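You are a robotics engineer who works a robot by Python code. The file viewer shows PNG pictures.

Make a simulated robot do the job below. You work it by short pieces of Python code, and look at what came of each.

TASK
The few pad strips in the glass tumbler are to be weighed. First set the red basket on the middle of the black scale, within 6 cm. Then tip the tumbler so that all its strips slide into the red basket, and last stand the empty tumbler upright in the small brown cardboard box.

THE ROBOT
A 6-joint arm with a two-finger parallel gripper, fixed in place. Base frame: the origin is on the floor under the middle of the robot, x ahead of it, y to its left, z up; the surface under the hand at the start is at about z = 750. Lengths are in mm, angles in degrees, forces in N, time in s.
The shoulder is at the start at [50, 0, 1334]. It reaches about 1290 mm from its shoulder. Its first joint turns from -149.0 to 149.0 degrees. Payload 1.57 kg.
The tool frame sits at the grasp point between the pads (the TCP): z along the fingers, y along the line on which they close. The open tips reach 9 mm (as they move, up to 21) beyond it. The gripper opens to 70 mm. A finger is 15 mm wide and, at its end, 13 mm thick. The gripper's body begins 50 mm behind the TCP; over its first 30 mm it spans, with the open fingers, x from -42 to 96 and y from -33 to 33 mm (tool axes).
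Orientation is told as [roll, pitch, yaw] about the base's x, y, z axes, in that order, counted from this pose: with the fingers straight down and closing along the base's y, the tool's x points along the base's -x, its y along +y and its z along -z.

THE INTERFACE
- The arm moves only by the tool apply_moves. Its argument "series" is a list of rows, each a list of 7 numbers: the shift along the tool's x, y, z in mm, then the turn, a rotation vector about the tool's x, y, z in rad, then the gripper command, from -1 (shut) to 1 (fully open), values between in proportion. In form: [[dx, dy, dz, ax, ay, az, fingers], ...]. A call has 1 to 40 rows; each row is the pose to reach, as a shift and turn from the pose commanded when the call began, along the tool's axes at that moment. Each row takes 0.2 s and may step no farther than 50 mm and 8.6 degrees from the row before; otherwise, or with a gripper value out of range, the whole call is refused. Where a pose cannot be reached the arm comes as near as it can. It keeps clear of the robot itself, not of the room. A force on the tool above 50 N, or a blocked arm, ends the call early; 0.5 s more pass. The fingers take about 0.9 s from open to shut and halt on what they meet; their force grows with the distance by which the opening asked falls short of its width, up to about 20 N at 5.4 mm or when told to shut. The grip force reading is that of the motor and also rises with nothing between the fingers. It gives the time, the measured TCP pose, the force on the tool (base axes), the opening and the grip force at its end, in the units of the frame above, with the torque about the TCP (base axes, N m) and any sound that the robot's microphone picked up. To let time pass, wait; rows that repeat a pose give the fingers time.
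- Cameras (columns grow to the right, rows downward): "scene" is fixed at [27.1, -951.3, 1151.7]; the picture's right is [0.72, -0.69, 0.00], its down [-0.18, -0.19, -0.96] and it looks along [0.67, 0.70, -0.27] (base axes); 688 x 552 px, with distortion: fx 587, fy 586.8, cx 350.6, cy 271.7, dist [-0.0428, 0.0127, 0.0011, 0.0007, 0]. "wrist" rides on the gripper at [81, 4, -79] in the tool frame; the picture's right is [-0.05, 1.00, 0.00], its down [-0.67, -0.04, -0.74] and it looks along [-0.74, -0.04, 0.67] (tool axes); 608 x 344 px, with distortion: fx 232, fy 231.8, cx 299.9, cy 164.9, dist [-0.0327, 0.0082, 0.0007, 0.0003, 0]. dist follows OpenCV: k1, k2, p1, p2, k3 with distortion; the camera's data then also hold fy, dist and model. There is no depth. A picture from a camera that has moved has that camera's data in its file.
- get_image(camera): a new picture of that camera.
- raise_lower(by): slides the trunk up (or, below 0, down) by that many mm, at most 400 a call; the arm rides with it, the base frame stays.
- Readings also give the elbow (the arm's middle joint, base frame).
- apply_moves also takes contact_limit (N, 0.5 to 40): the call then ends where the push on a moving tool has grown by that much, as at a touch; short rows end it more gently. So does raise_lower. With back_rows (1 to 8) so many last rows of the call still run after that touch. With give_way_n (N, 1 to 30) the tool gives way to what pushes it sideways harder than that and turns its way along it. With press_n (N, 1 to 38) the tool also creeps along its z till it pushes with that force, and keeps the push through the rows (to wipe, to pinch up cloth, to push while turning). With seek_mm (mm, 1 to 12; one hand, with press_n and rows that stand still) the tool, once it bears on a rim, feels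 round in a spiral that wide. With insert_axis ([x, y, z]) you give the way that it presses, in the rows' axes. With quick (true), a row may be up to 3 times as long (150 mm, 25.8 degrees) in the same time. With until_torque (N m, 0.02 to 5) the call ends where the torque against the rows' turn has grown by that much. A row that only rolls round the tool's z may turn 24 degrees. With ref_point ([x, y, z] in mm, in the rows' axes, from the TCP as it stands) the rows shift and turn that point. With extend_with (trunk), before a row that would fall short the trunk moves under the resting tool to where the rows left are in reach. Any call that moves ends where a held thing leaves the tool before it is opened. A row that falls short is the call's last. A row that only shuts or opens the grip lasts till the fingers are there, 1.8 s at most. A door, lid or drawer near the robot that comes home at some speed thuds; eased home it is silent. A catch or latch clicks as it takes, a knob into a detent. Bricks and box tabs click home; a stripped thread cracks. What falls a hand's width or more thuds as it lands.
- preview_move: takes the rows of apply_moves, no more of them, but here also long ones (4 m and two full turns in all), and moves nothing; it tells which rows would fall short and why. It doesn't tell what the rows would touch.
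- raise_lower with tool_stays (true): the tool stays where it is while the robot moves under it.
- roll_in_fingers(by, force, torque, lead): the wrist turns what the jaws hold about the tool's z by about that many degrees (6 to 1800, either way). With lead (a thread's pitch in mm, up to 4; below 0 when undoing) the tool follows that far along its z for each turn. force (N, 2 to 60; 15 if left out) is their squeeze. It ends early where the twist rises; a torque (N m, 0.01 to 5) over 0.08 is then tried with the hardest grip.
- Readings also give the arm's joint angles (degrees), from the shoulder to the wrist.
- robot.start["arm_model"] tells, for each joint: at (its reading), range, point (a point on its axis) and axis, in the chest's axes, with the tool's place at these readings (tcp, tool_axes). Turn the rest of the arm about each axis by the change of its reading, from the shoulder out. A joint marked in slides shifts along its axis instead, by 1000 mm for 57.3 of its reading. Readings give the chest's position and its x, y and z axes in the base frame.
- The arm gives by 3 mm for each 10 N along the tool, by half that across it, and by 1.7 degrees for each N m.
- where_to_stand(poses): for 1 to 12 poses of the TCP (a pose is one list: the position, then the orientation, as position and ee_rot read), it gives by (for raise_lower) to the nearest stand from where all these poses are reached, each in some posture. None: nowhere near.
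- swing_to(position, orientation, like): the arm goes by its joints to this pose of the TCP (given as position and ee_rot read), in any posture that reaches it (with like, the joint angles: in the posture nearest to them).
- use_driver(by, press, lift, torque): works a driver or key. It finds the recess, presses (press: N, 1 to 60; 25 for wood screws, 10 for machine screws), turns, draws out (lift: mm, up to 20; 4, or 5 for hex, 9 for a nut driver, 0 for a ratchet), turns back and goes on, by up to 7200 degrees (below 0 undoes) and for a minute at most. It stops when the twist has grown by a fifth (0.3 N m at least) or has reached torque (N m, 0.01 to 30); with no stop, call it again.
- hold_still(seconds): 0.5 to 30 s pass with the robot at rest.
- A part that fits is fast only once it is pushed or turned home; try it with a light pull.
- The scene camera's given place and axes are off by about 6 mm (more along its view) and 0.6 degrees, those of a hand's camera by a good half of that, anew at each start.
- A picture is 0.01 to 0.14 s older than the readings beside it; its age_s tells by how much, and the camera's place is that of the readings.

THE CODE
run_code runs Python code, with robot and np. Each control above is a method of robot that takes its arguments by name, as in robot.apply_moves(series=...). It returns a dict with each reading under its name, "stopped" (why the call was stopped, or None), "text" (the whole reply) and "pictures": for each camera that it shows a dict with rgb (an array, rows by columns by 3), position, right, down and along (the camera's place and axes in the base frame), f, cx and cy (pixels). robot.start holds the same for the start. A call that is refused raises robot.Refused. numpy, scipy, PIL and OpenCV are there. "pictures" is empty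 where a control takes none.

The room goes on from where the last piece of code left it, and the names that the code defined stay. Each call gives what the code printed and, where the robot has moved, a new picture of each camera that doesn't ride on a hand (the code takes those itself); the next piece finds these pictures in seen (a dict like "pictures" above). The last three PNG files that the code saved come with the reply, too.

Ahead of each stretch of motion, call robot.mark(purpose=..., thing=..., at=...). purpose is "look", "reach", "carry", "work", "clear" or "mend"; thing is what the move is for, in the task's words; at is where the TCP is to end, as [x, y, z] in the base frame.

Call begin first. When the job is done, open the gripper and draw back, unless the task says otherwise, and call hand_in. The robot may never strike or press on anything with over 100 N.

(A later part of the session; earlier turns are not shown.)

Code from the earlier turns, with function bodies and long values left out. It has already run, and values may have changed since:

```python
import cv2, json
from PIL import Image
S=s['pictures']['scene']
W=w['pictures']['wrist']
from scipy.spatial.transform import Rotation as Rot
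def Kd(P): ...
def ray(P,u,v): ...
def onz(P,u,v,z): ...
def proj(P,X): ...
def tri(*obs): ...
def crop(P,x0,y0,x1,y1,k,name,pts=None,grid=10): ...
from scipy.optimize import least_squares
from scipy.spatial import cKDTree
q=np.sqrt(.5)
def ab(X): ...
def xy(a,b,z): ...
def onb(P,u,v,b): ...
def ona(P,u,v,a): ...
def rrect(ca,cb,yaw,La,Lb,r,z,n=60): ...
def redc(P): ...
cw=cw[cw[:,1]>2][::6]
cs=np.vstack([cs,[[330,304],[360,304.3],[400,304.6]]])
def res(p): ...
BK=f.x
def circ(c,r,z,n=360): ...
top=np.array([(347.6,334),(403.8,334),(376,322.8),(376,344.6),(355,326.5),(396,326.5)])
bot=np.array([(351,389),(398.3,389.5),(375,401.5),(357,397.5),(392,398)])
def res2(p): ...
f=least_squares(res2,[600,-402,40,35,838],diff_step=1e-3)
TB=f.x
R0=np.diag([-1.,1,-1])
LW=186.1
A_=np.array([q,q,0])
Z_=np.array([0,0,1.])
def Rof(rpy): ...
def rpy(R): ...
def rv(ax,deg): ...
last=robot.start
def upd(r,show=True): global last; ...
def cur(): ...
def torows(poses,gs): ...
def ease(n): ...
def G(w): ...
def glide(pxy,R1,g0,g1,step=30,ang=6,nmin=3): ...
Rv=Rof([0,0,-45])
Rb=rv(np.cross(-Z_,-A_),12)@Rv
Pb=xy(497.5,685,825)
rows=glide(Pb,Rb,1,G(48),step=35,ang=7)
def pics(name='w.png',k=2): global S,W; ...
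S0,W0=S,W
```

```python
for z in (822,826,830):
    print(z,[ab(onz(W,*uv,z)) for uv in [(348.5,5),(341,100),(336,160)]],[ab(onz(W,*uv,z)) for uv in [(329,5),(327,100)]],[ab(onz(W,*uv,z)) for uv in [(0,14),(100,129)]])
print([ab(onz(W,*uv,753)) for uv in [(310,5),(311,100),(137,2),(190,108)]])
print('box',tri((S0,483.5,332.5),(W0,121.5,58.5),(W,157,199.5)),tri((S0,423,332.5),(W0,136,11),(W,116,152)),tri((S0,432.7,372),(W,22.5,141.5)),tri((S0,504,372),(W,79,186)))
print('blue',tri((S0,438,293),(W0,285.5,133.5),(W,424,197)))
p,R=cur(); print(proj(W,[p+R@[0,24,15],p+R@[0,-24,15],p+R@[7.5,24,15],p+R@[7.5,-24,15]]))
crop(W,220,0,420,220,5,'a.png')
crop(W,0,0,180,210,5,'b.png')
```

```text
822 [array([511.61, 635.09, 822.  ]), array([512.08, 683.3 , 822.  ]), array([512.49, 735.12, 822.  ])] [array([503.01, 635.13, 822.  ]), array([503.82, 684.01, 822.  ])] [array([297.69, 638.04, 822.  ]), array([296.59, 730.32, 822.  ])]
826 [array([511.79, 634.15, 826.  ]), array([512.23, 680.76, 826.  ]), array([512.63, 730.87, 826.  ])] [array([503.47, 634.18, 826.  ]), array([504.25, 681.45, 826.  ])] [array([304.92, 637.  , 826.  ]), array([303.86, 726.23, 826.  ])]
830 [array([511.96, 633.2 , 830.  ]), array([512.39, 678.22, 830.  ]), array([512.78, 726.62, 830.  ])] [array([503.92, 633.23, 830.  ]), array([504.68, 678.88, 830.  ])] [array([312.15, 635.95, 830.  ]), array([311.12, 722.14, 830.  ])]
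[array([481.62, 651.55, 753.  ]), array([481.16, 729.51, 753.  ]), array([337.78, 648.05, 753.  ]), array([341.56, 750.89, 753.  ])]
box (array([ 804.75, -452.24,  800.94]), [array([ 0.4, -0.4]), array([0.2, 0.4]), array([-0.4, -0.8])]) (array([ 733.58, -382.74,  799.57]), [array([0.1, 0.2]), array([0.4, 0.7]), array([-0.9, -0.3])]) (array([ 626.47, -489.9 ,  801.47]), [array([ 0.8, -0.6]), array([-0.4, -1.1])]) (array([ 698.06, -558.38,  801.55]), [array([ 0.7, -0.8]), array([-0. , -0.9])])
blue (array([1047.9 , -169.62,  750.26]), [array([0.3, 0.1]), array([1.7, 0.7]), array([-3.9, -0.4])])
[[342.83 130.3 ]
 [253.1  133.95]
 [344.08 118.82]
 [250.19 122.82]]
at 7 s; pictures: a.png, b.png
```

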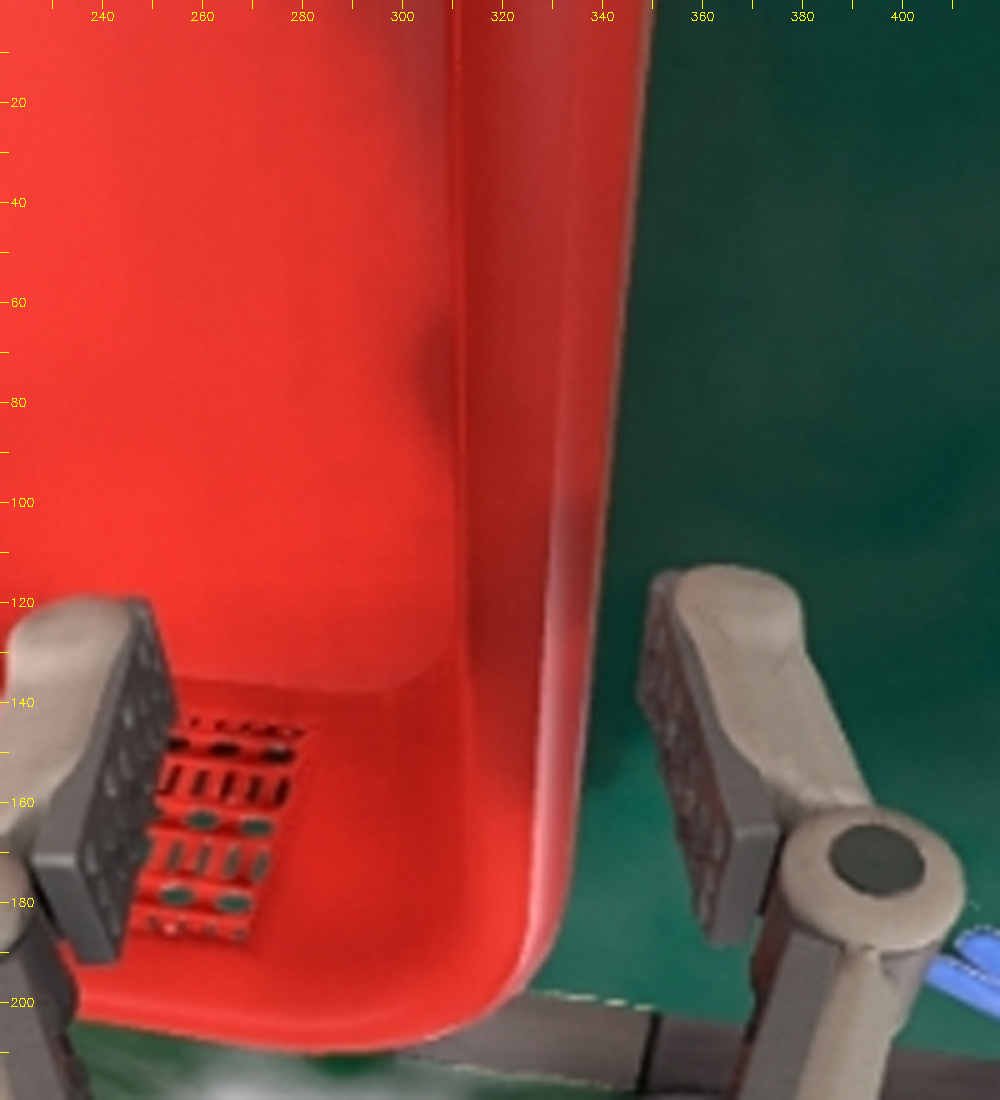

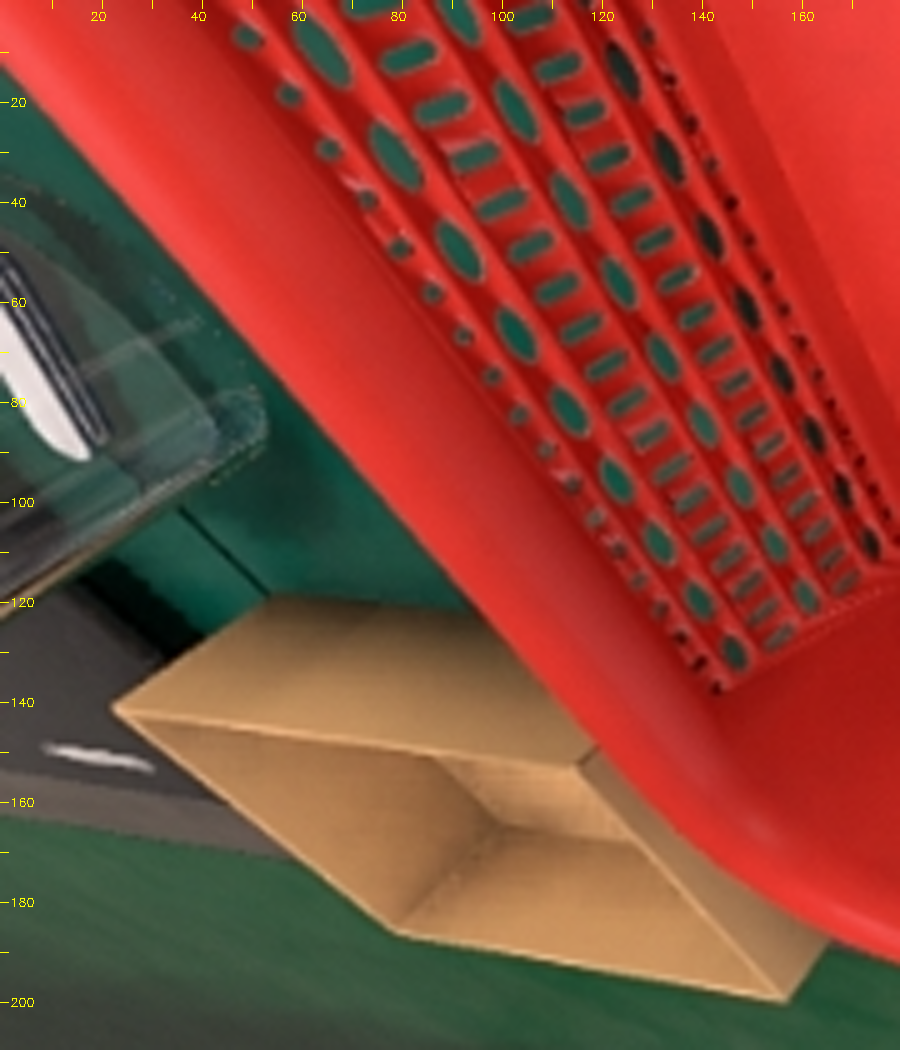

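```python
Pb=xy(503.5,685.5,825)
robot.mark(purpose='reach',thing='red basket',at=[float(v) for v in Pb])
upd(robot.apply_moves(series=glide(Pb,Rb,G(48),G(48),nmin=2)))
upd(robot.raise_lower(by=825-last['position'][2],contact_limit=6))
if last['stopped'] is None:
    upd(robot.apply_moves(series=[[0,0,0,0,0,0,G(32)],[0,0,0,0,0,0,G(18)],[0,0,0,0,0,0,-1]]))
pics(); crop(S,280,170,450,350,5,'a.png')
```

```text
t 7.2 pos [842.5, -130.2, 865.3] ab [503.67 687.8  865.3 ] rot [-12.0, 0.1, -44.9] F [0.1, 0.1, 0.7] T [0.0, -0.02, -0.05] w 47.8 gf 0.0 stop None 
  J [7.1, 0.0, 10.7, 9.1, -9.5, -97.4, 37.1] chest 1047.5 ["joints allow a turn about the tool's z of: [130.0, -210.0]"]
t 10.2 pos [841.5, -128.8, 824.4] ab [503.96 686.11 824.4 ] rot [-12.0, 0.1, -44.9] F [-0.9, -0.1, 0.9] T [0.0, -0.02, 0.0] w 47.8 gf 0.1 stop None 
  J [7.1, 0.0, 10.7, 9.1, -9.5, -97.4, 37.1] chest 1006.2 []
t 12.0 pos [841.0, -129.3, 824.6] ab [503.25 686.11 824.6 ] rot [-12.1, 0.1, -44.9] F [-1.7, -1.2, 1.1] T [-0.05, 0.07, -0.01] w 15.5 gf 19.7 stop None 
  J [7.1, 0.0, 10.7, 9.1, -9.6, -97.4, 37.2] chest 1006.3 ['mean force: [-0.39, -0.38, 0.24]', "joints allow a turn about the tool's z of: [130.0, -210.0]"]
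at 12 s; pictures: scene, w.png, a.png
```

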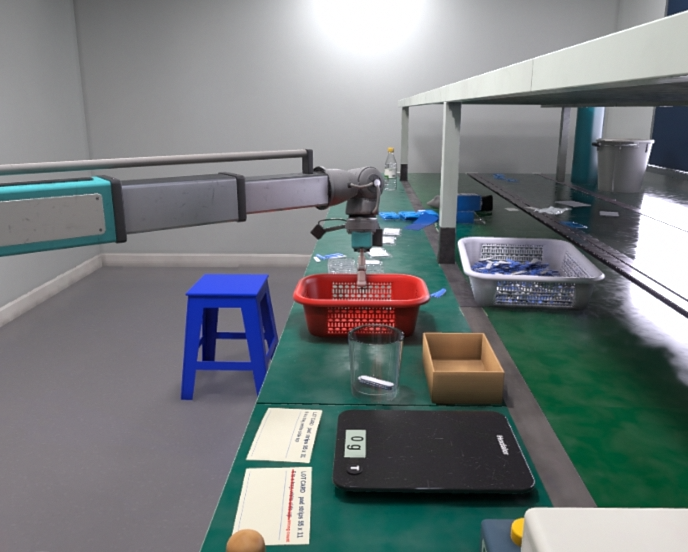

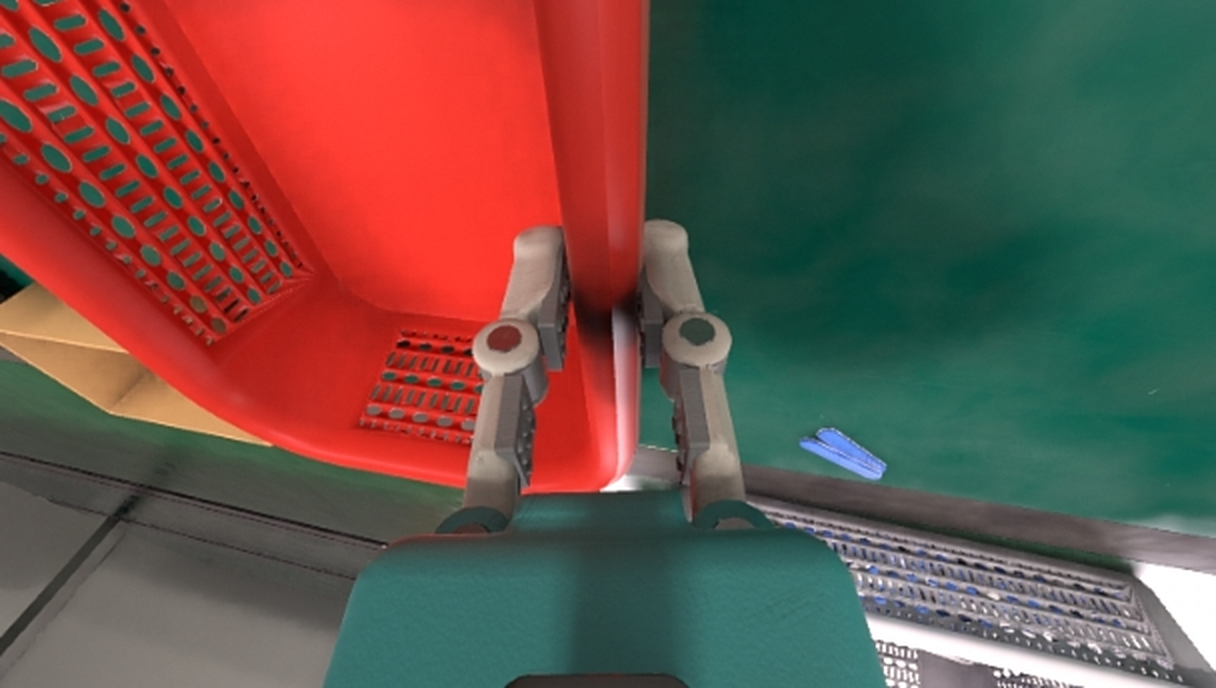

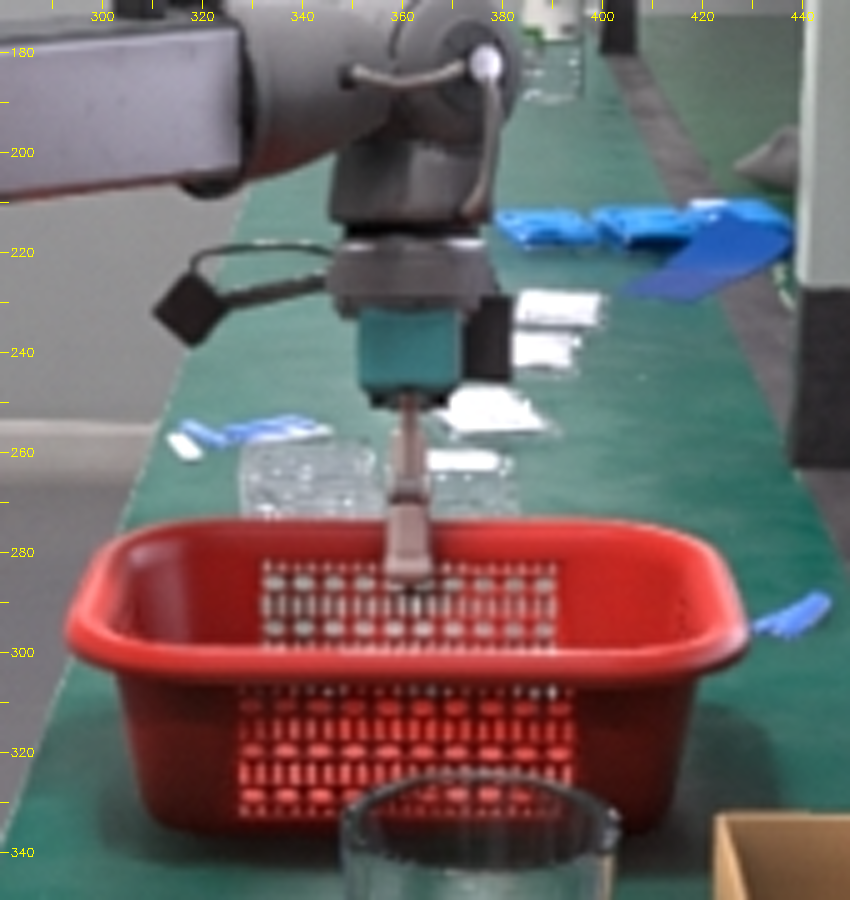

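```python
Pset=xy(-39.5+92.5,796,845)
robot.mark(purpose='carry',thing='red basket',at=[float(v) for v in Pset])
upd(robot.raise_lower(by=122))
pics(); crop(S,270,130,460,420,3,'a.png',pts=proj(S,rrect(411,685,0,198,246,50,829+122))[::8])
```

```text
t 13.7 pos [841.9, -129.6, 947.7] ab [503.67 686.95 947.7 ] rot [-11.9, 0.1, -44.9] F [-0.6, -0.5, 0.1] T [0.08, -0.09, 0.02] w 15.5 gf 20.0 stop None 
  J [7.1, 0.0, 10.7, 9.1, -9.4, -97.3, 37.1] chest 1129.9 []
at 14 s; pictures: scene, w.png, a.png
```

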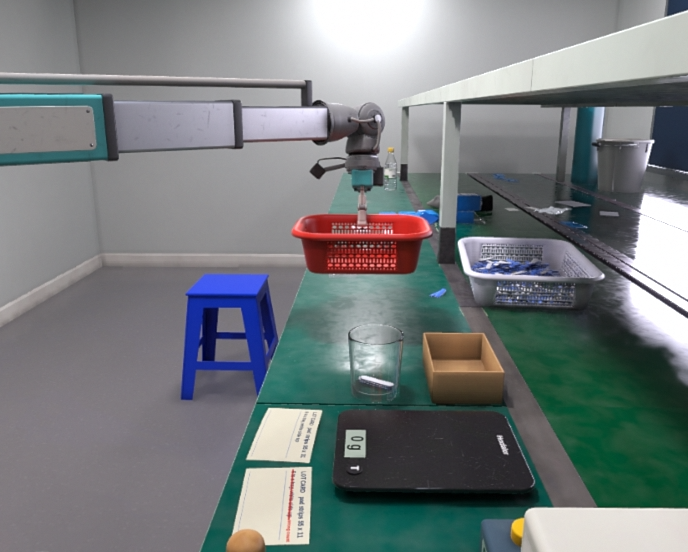

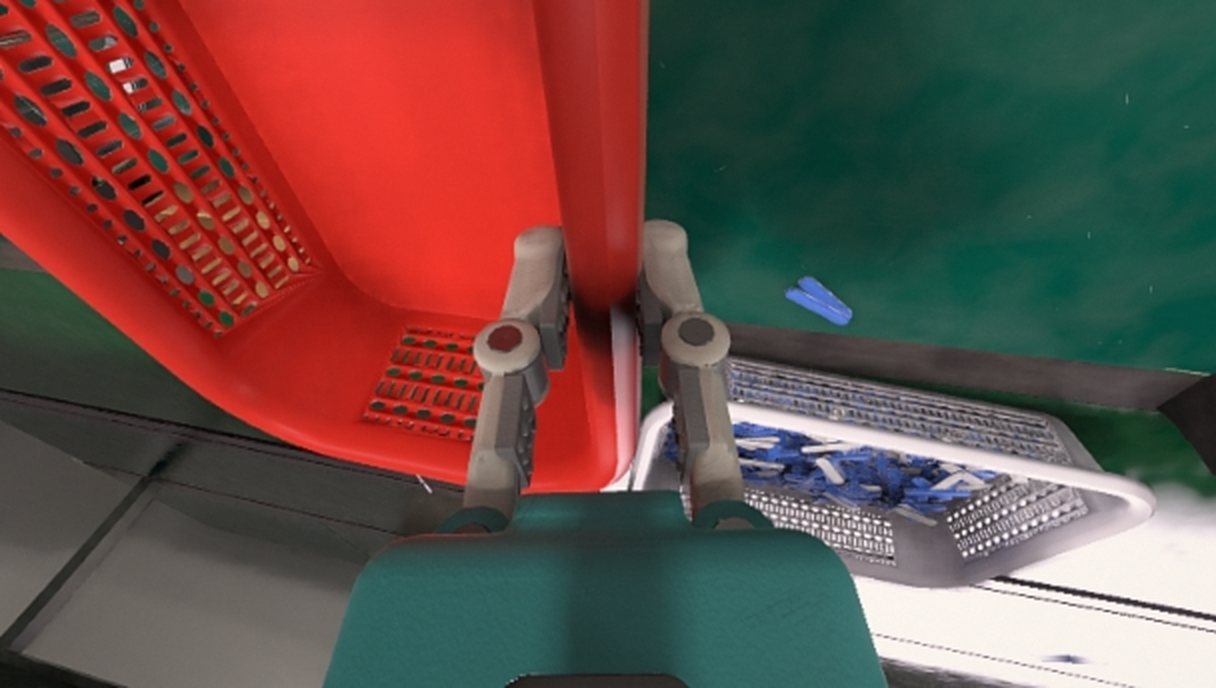

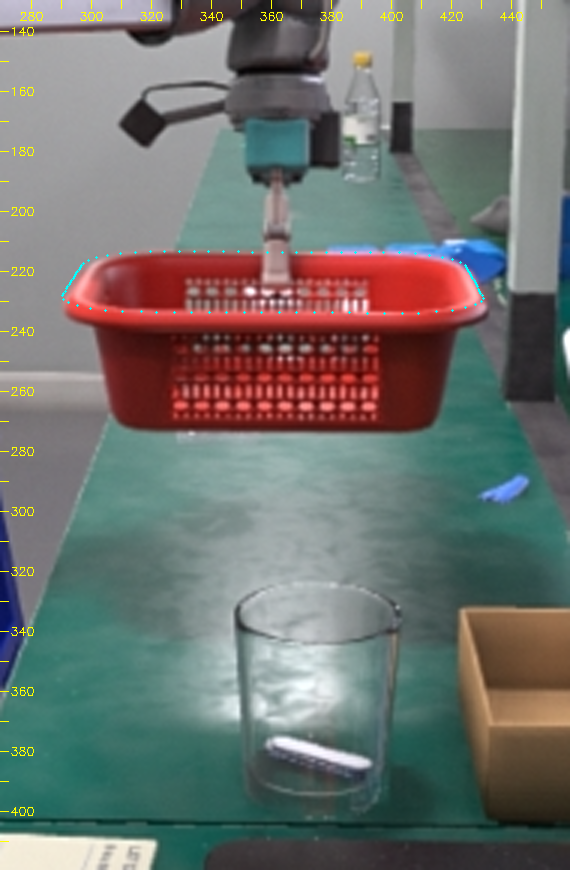

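```python
S_t=S
rows=glide(Pset,Rb,-1,-1,step=38); print(len(rows)); t=robot.preview_move(series=rows)['text']; print(t)
if 'every row' in t:
    upd(robot.apply_moves(series=rows))
    if last['stopped'] is None: upd(robot.raise_lower(by=868-last['position'][2]))
pics(); crop(S,310,230,620,530,3,'a.png')
crop(S_t,335,310,420,415,10,'b.png',pts=np.vstack([proj(S,circ(TB,TB[2],TB[4],60)),proj(S,circ(TB,TB[3],750,60))]))
```

```text
19
would fall short: row 14, 15, 16, 17, 18, 19 (row 14: the arm can't take that pose from this posture; short by 21.0 mm and 0.0 degrees; another posture of the arm reaches the last pose; with extend_with the robot looks for a place from which the rows are in reach)
at 14 s; pictures: scene, w.png, a.png, b.png
```

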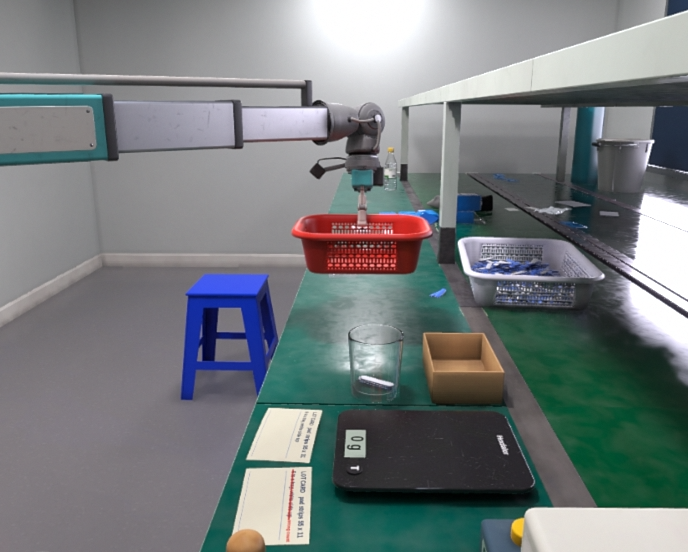

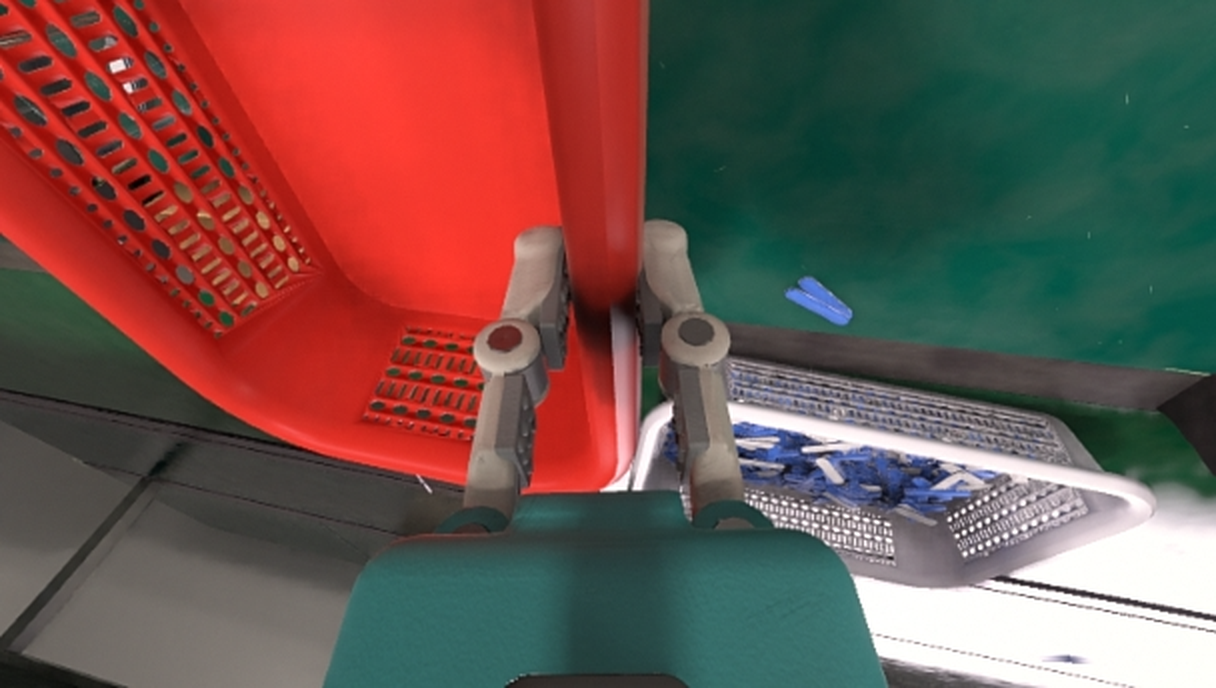

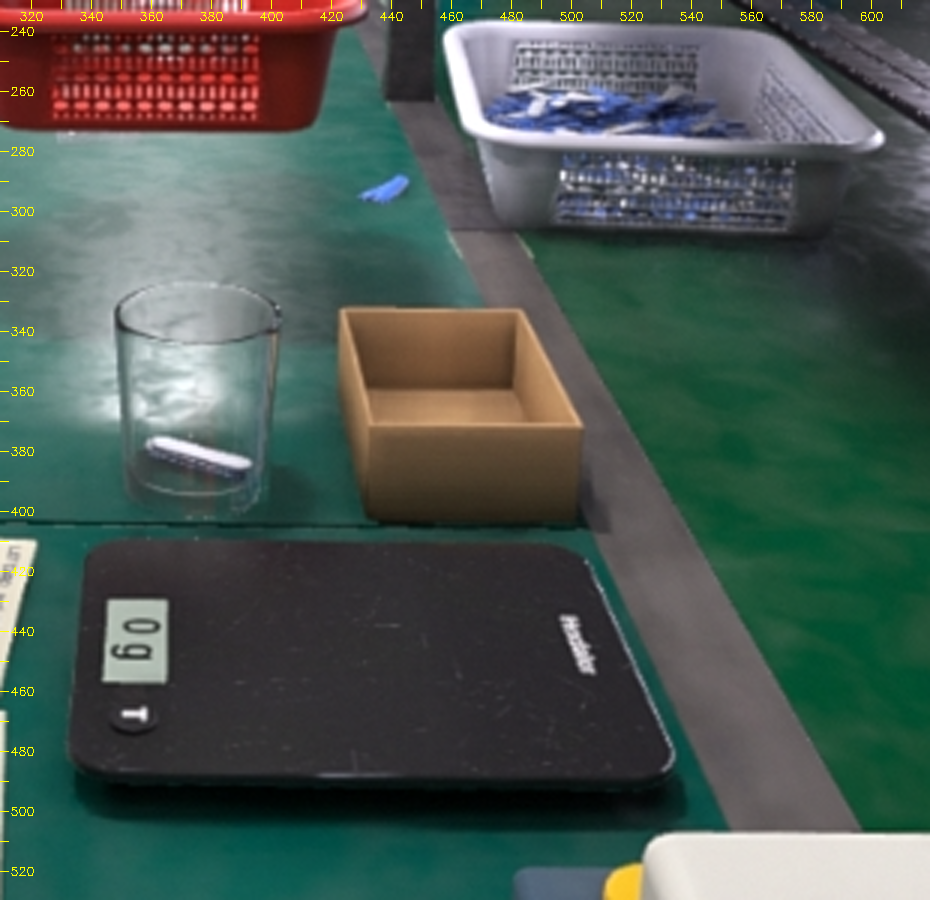

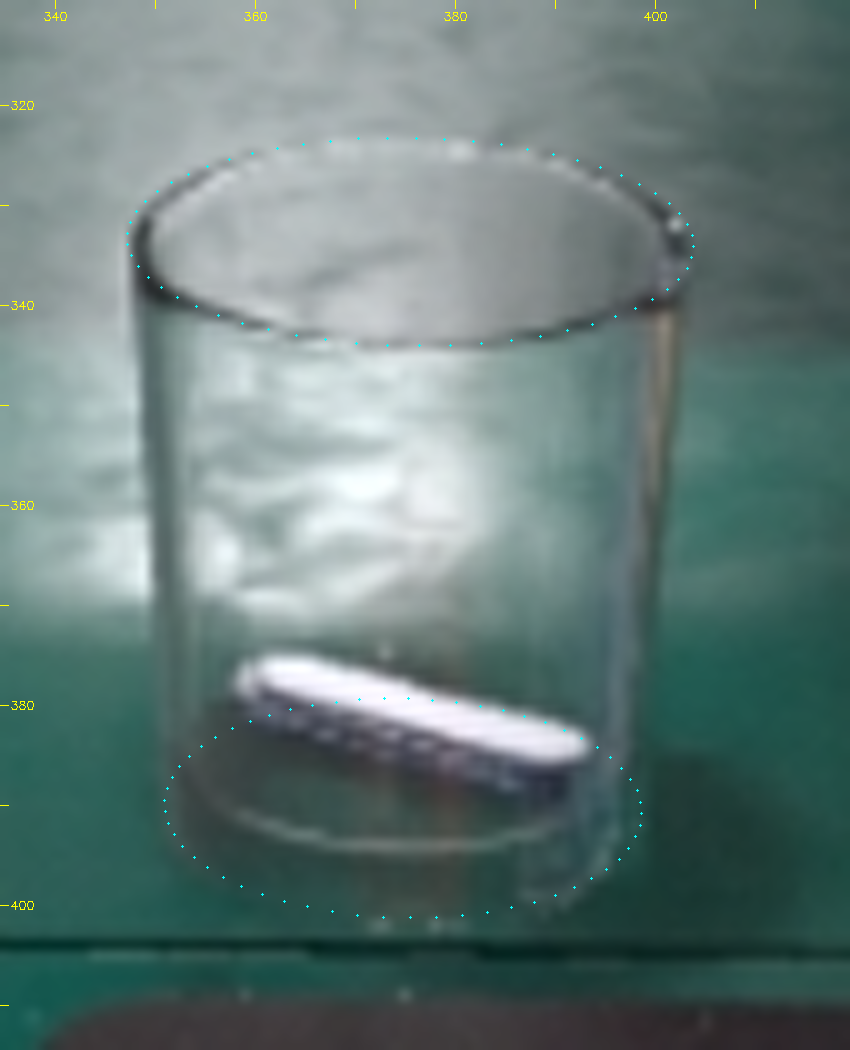

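```python
def zshift(rows,dz,z0=0):
    p0,Rc=cur(); r=np.array(rows); n=len(r); u=Rc.T@Z_
    r[:,:3]+=np.outer(ease(n)*dz+z0,u); return r.tolist()
for dz in (-3,-2,-1.5,-1,-.5,0,.5,1,1.5,2,3): print(dz,robot.preview_move(series=zshift(rows,dz))['text'][:150])
print(robot.where_to_stand(poses=[[*map(float,xy(53,796,947.7)),-12,0,-45]]))
```

```text
-3 every row is in reach
-2 every row is in reach
-1.5 every row is in reach
-1 would fall short: row 16 (row 16: the arm can't take that pose from this posture; short by 11.0 mm and 0.0 degrees; another posture of the arm reaches
-0.5 would fall short: row 14, 16, 17, 18 (row 14: the arm can't take that pose from this posture; short by 11.0 mm and 0.0 degrees; another posture of the
0 would fall short: row 14, 15, 16, 17, 18, 19 (row 14: the arm can't take that pose from this posture; short by 21.0 mm and 0.0 degrees; another postur
0.5 would fall short: row 14, 15, 16, 17, 18, 19 (row 14: the arm can't take that pose from this posture; short by 32.0 mm and 0.0 degrees; no clear postu
1 would fall short: row 14, 15, 16, 17, 18, 19 (row 14: the arm can't take that pose from this posture; short by 32.0 mm and 0.0 degrees; no clear postu
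1.5 would fall short: row 13, 14, 15, 16, 17, 18, 19 (row 13: the arm can't take that pose from this posture; short by 22.0 mm and 0.0 degrees; no clear p
2 would fall short: row 13, 14, 15, 16, 17, 18, 19 (row 13: the arm can't take that pose from this posture; short by 32.0 mm and 0.0 degrees; no clear p
3 would fall short: row 12, 13, 14, 15, 16, 17, 18, 19 (row 12: the arm can't take that pose from this posture; short by 24.0 mm and 0.0 degrees; no cle
{'stopped': None, 'text': 'by: 0.0', 'by': 0.0, 'pictures': {}}
at 14 s; pictures: scene
```

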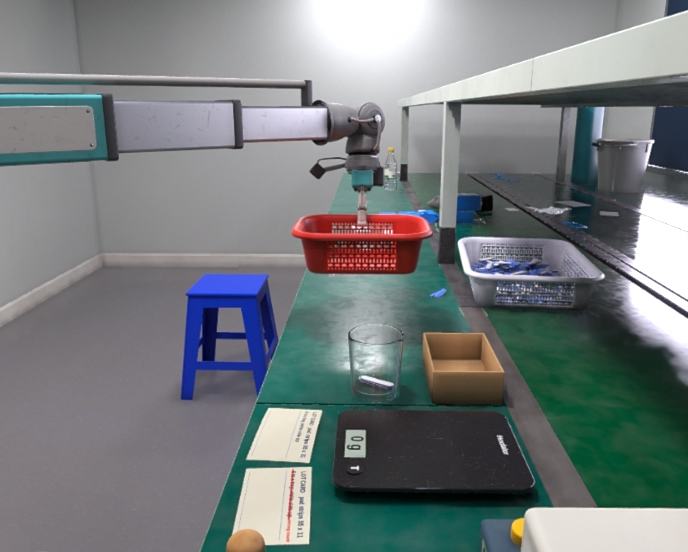

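```python
def level(rows,cands=np.arange(-6,6.1,1)):
    ok=[dz for dz in cands if 'every row' in robot.preview_move(series=zshift(rows,dz))['text']]
    print('ok dz',ok)
    if not ok: raise RuntimeError(robot.preview_move(series=rows)['text'])
    return zshift(rows,float(np.median(ok)))
rows=level(glide(Pset,Rb,-1,-1,step=38))
robot.mark(purpose='carry',thing='red basket',at=[float(v) for v in Pset])
upd(robot.apply_moves(series=rows))
if last['stopped'] is None: upd(robot.raise_lower(by=866-last['position'][2]))
pics(); crop(S,310,230,620,530,3,'a.png')
```

```text
ok dz [np.float64(-4.0), np.float64(-3.0), np.float64(-2.0)]
t 16.6 pos [658.6, -424.1, 947.2] ab [165.82 765.58 947.2 ] rot [-12.0, -0.1, -45.2] F [0.6, 0.2, -1.6] T [0.04, -0.06, -0.02] w 15.5 gf 20.0 stop None 
  J [31.9, 0.0, 8.4, 7.0, -11.8, -92.7, 13.0] chest 1129.2 ["out of reach, approached as far as the arm can: row 13 (row 13: the arm can't take that pose from this posture; short by 11.0 mm and 0.0 degrees)", "joints allow a turn about the tool's z of: [160.0, -180.0]"]
t 18.1 pos [660.4, -423.4, 868.1] ab [167.58 766.36 868.1 ] rot [-13.9, -0.1, -44.8] F [3.3, -2.2, 15.9] T [-0.54, 0.78, 0.17] w 39.3 gf 20.2 stop None 
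  J [31.5, 0.0, 8.5, 7.1, -13.5, -93.1, 13.0] chest 1047.4 []
at 18 s; pictures: scene, w.png, a.png
```

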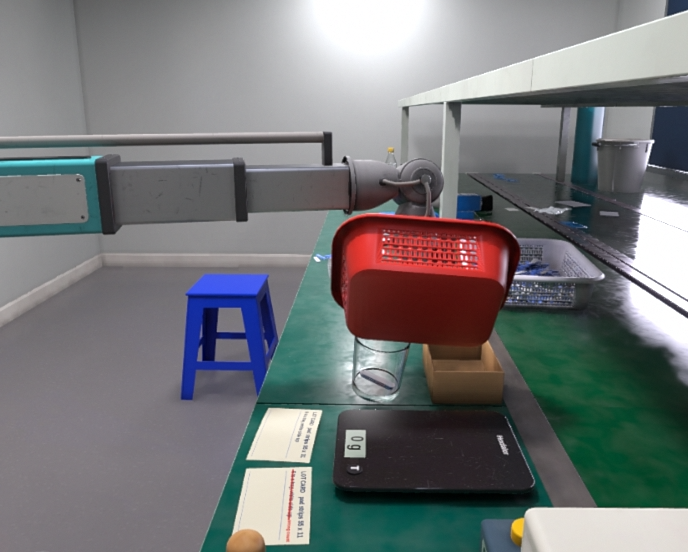

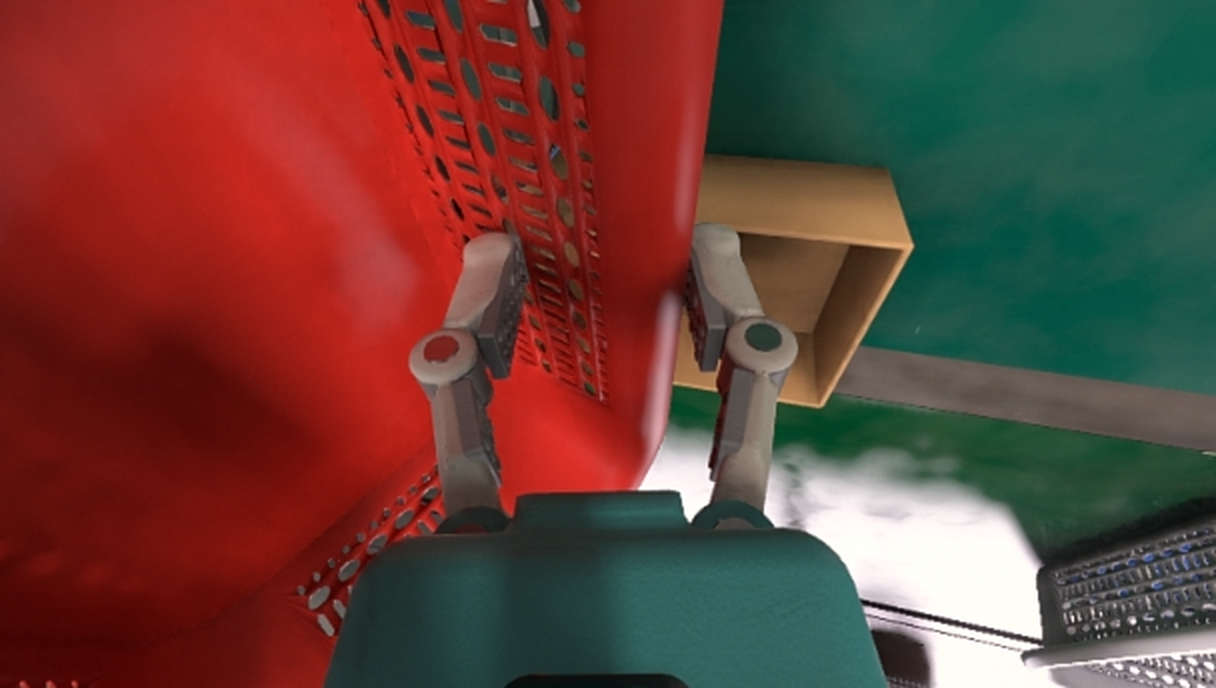

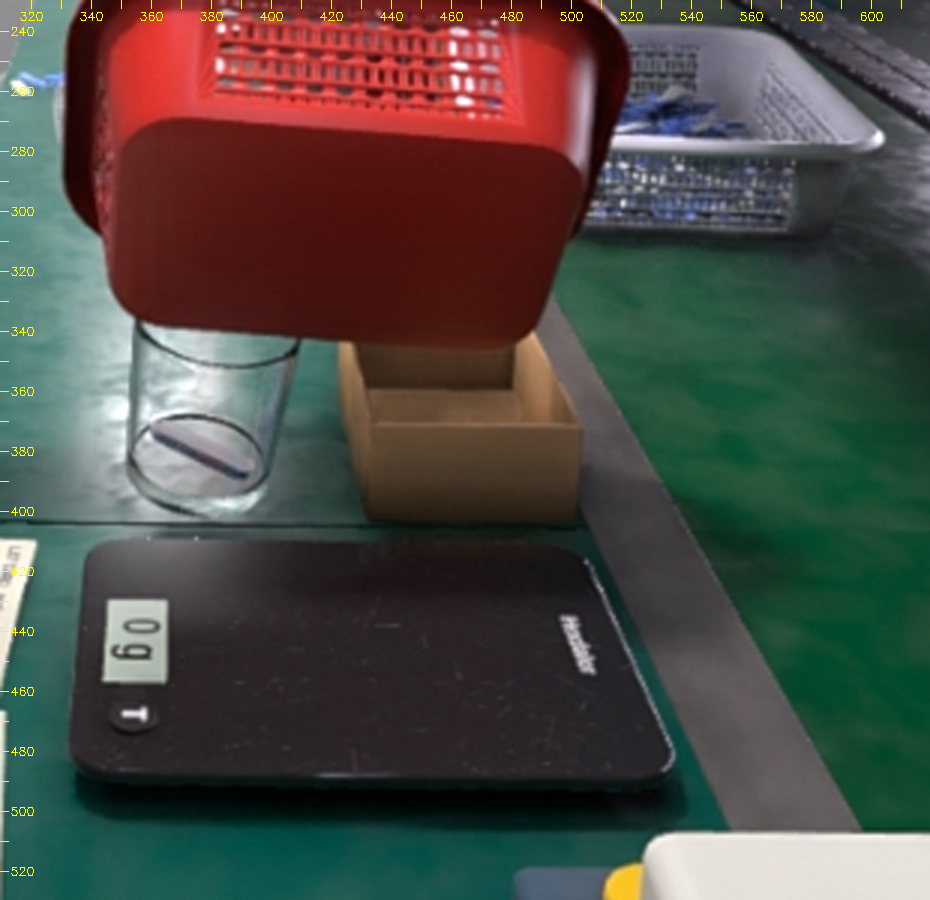

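```python
crop(S,335,310,435,415,9,'b.png',pts=np.vstack([proj(S,circ(TB,TB[2],TB[4],60)),proj(S,circ(TB,TB[3],750,60))]))
crop(W,190,60,420,250,5,'a.png')
crop(S,320,200,530,360,5,'c.png')
print(last['text'])
```

```text
clock: 18.1
position: [660.4, -423.4, 868.1]
ee_rot: [-13.9, -0.1, -44.8]
ft_force: [3.3, -2.2, 15.9]
ft_torque: [-0.54, 0.78, 0.17]
gripper_width: 39.3
grip_force: 20.2
joint angles: [31.5, 0.0, 8.5, 7.1, -13.5, -93.1, 13.0]
elbow: [607.6, -340.9, 1051.1]
trunk travel left (down, up): [-543.0, 427.0]
chest position: [-0.4, 1.3, 1047.4]
chest axes: [[1.0, 0.0, 0.0007], [0.0, 1.0, -0.0004], [-0.0007, 0.0004, 1.0]]
at 18 s; pictures: b.png, a.png, c.png
```

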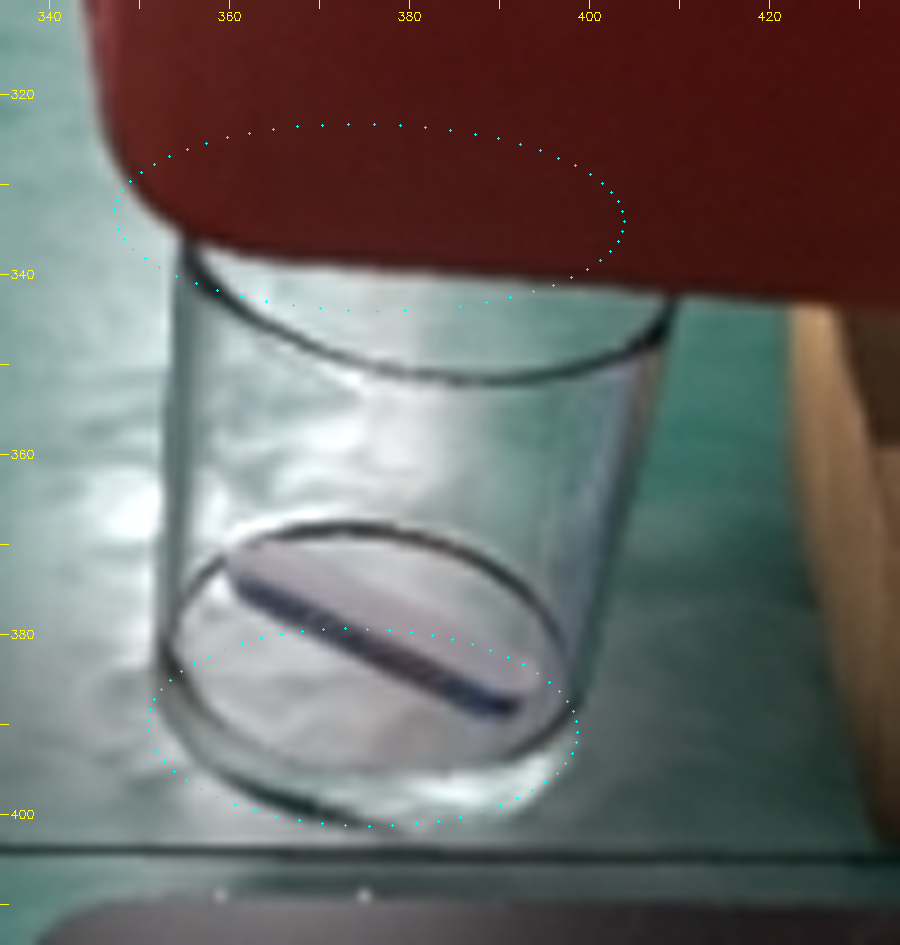

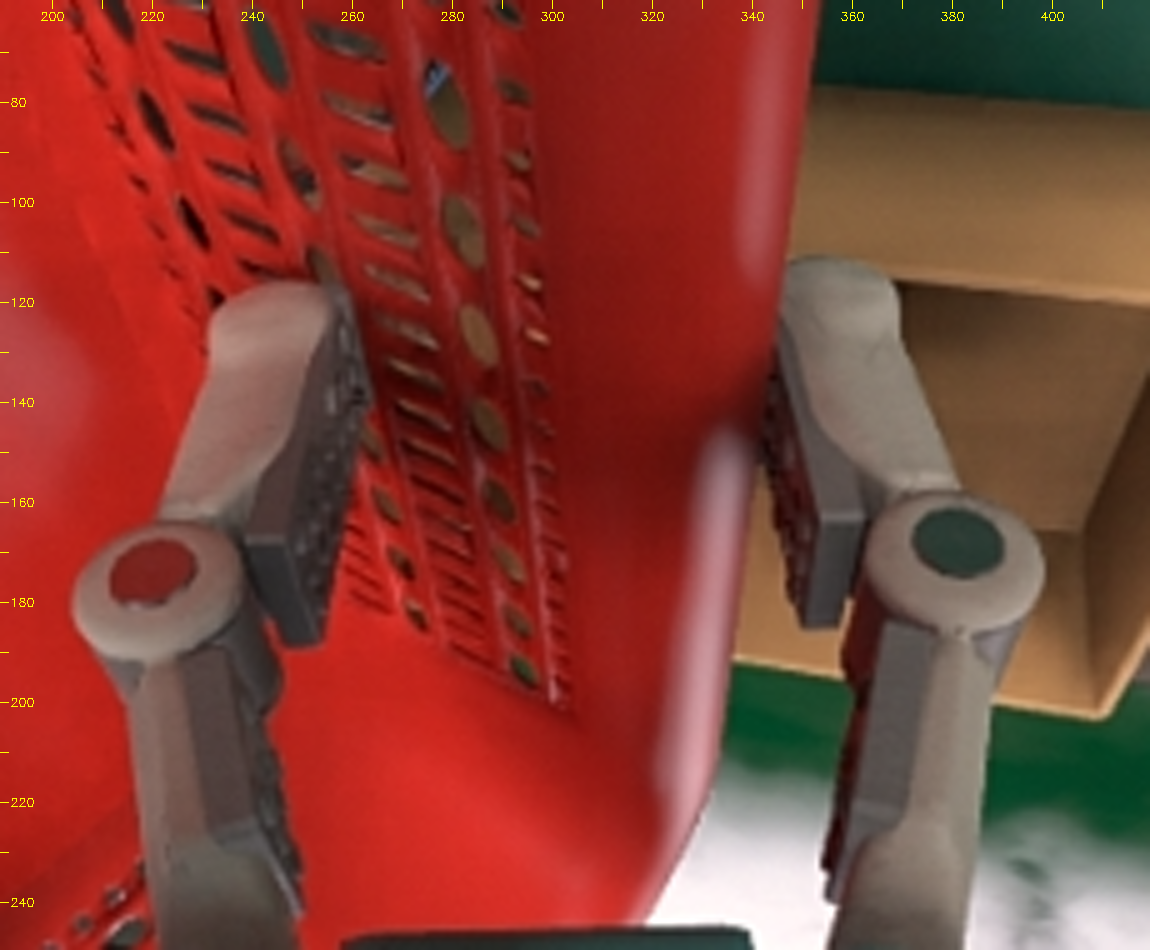

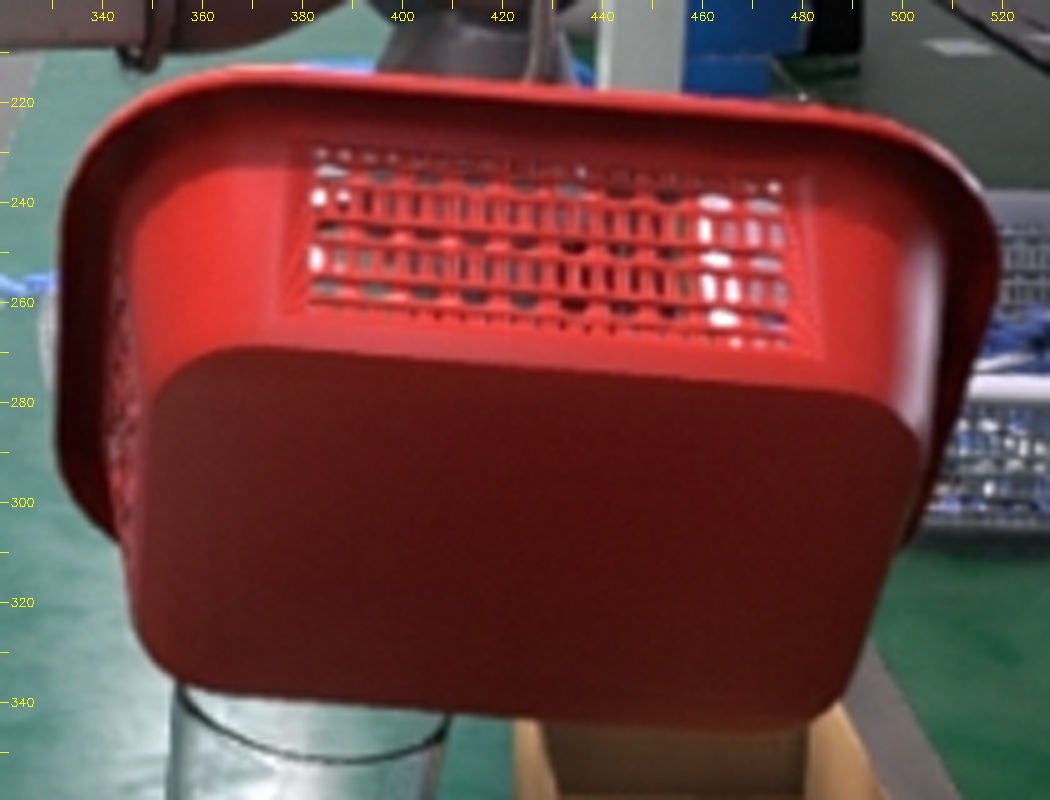

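```python
robot.mark(purpose='mend',thing='red basket',at=[660,-423,950])
upd(robot.raise_lower(by=16,contact_limit=30))
pics(); crop(S,320,190,540,420,4,'a.png',pts=np.vstack([proj(S,circ(TB,TB[2],TB[4],60)),proj(S,circ(TB,TB[3],750,60))]))
```

```text
t 19.7 pos [660.3, -424.8, 882.2] ab [166.52 767.28 882.2 ] rot [-12.6, -0.2, -45.1] F [0.2, 0.2, 4.7] T [-0.11, 0.24, 0.04] w 28.5 gf 19.5 stop None 
  J [31.8, 0.0, 8.4, 7.1, -12.3, -92.7, 13.1] chest 1063.8 []
at 20 s; pictures: scene, w.png, a.png
```

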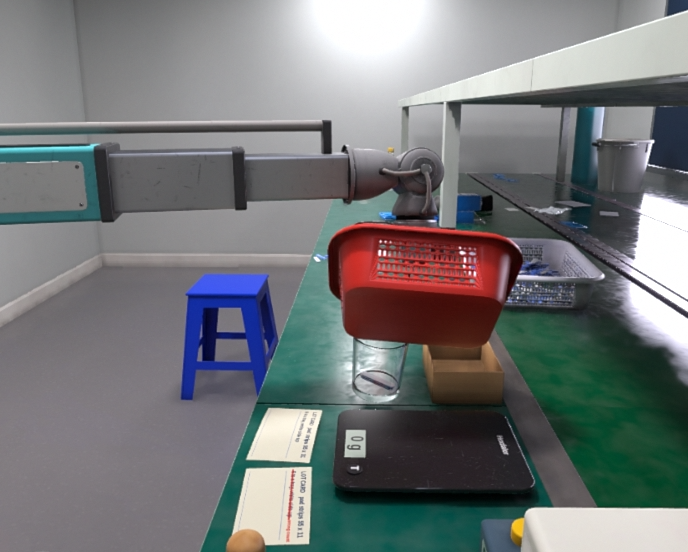

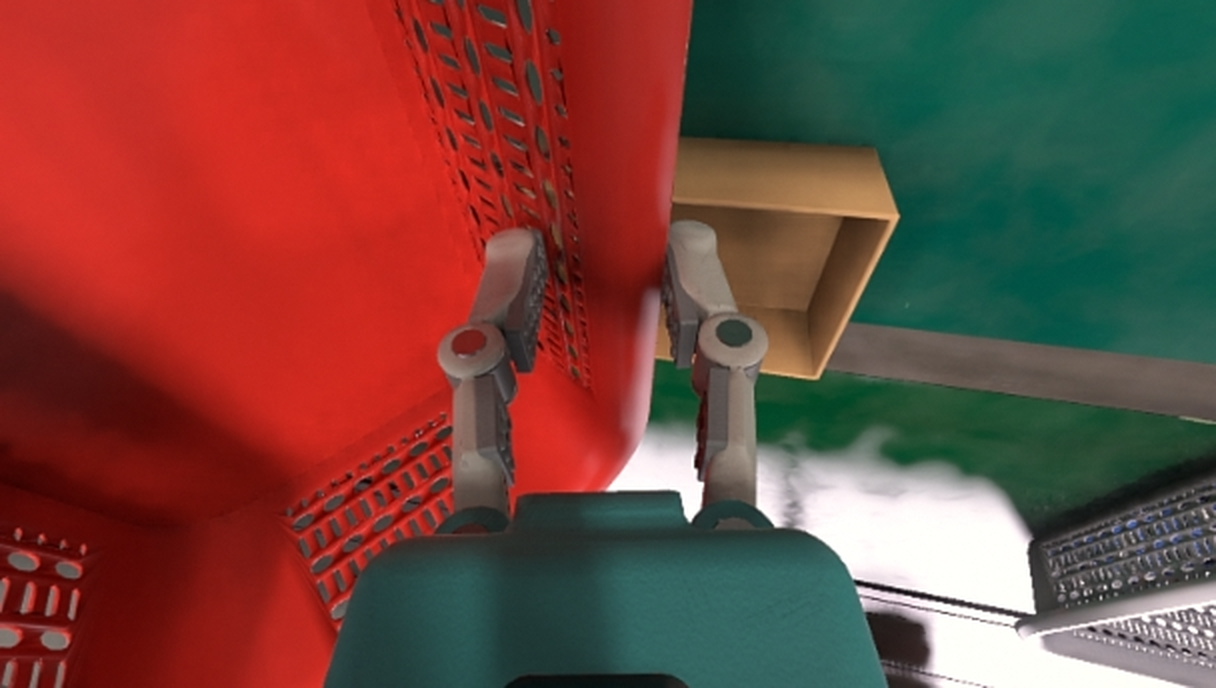

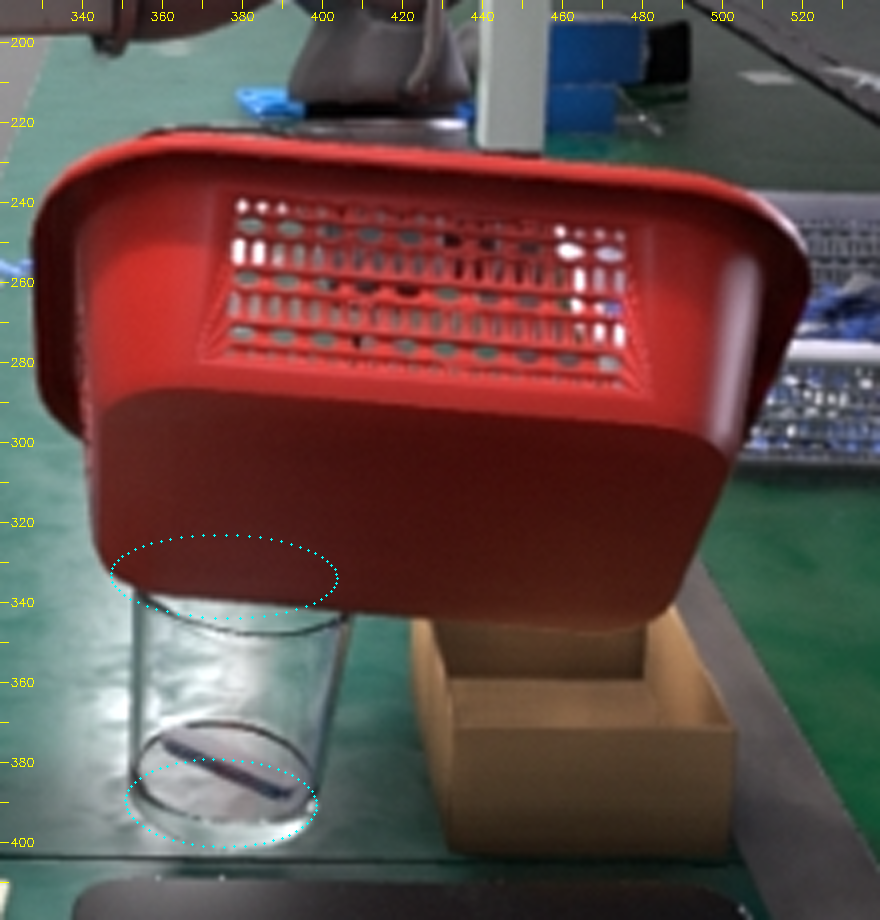

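```python
upd(robot.raise_lower(by=24,contact_limit=30))
pics(); crop(S,320,190,540,420,4,'a.png',pts=np.vstack([proj(S,circ(TB,TB[2],TB[4],60)),proj(S,circ(TB,TB[3],750,60))]))
```

```text
t 21.7 pos [659.3, -423.8, 905.3] ab [166.52 765.87 905.3 ] rot [-12.0, -0.2, -45.2] F [-0.4, 0.6, 1.0] T [0.04, 0.08, -0.01] w 19.2 gf 20.2 stop None 
  J [31.8, 0.0, 8.4, 7.0, -11.8, -92.6, 13.1] chest 1086.2 []
at 22 s; pictures: scene, w.png, a.png
```

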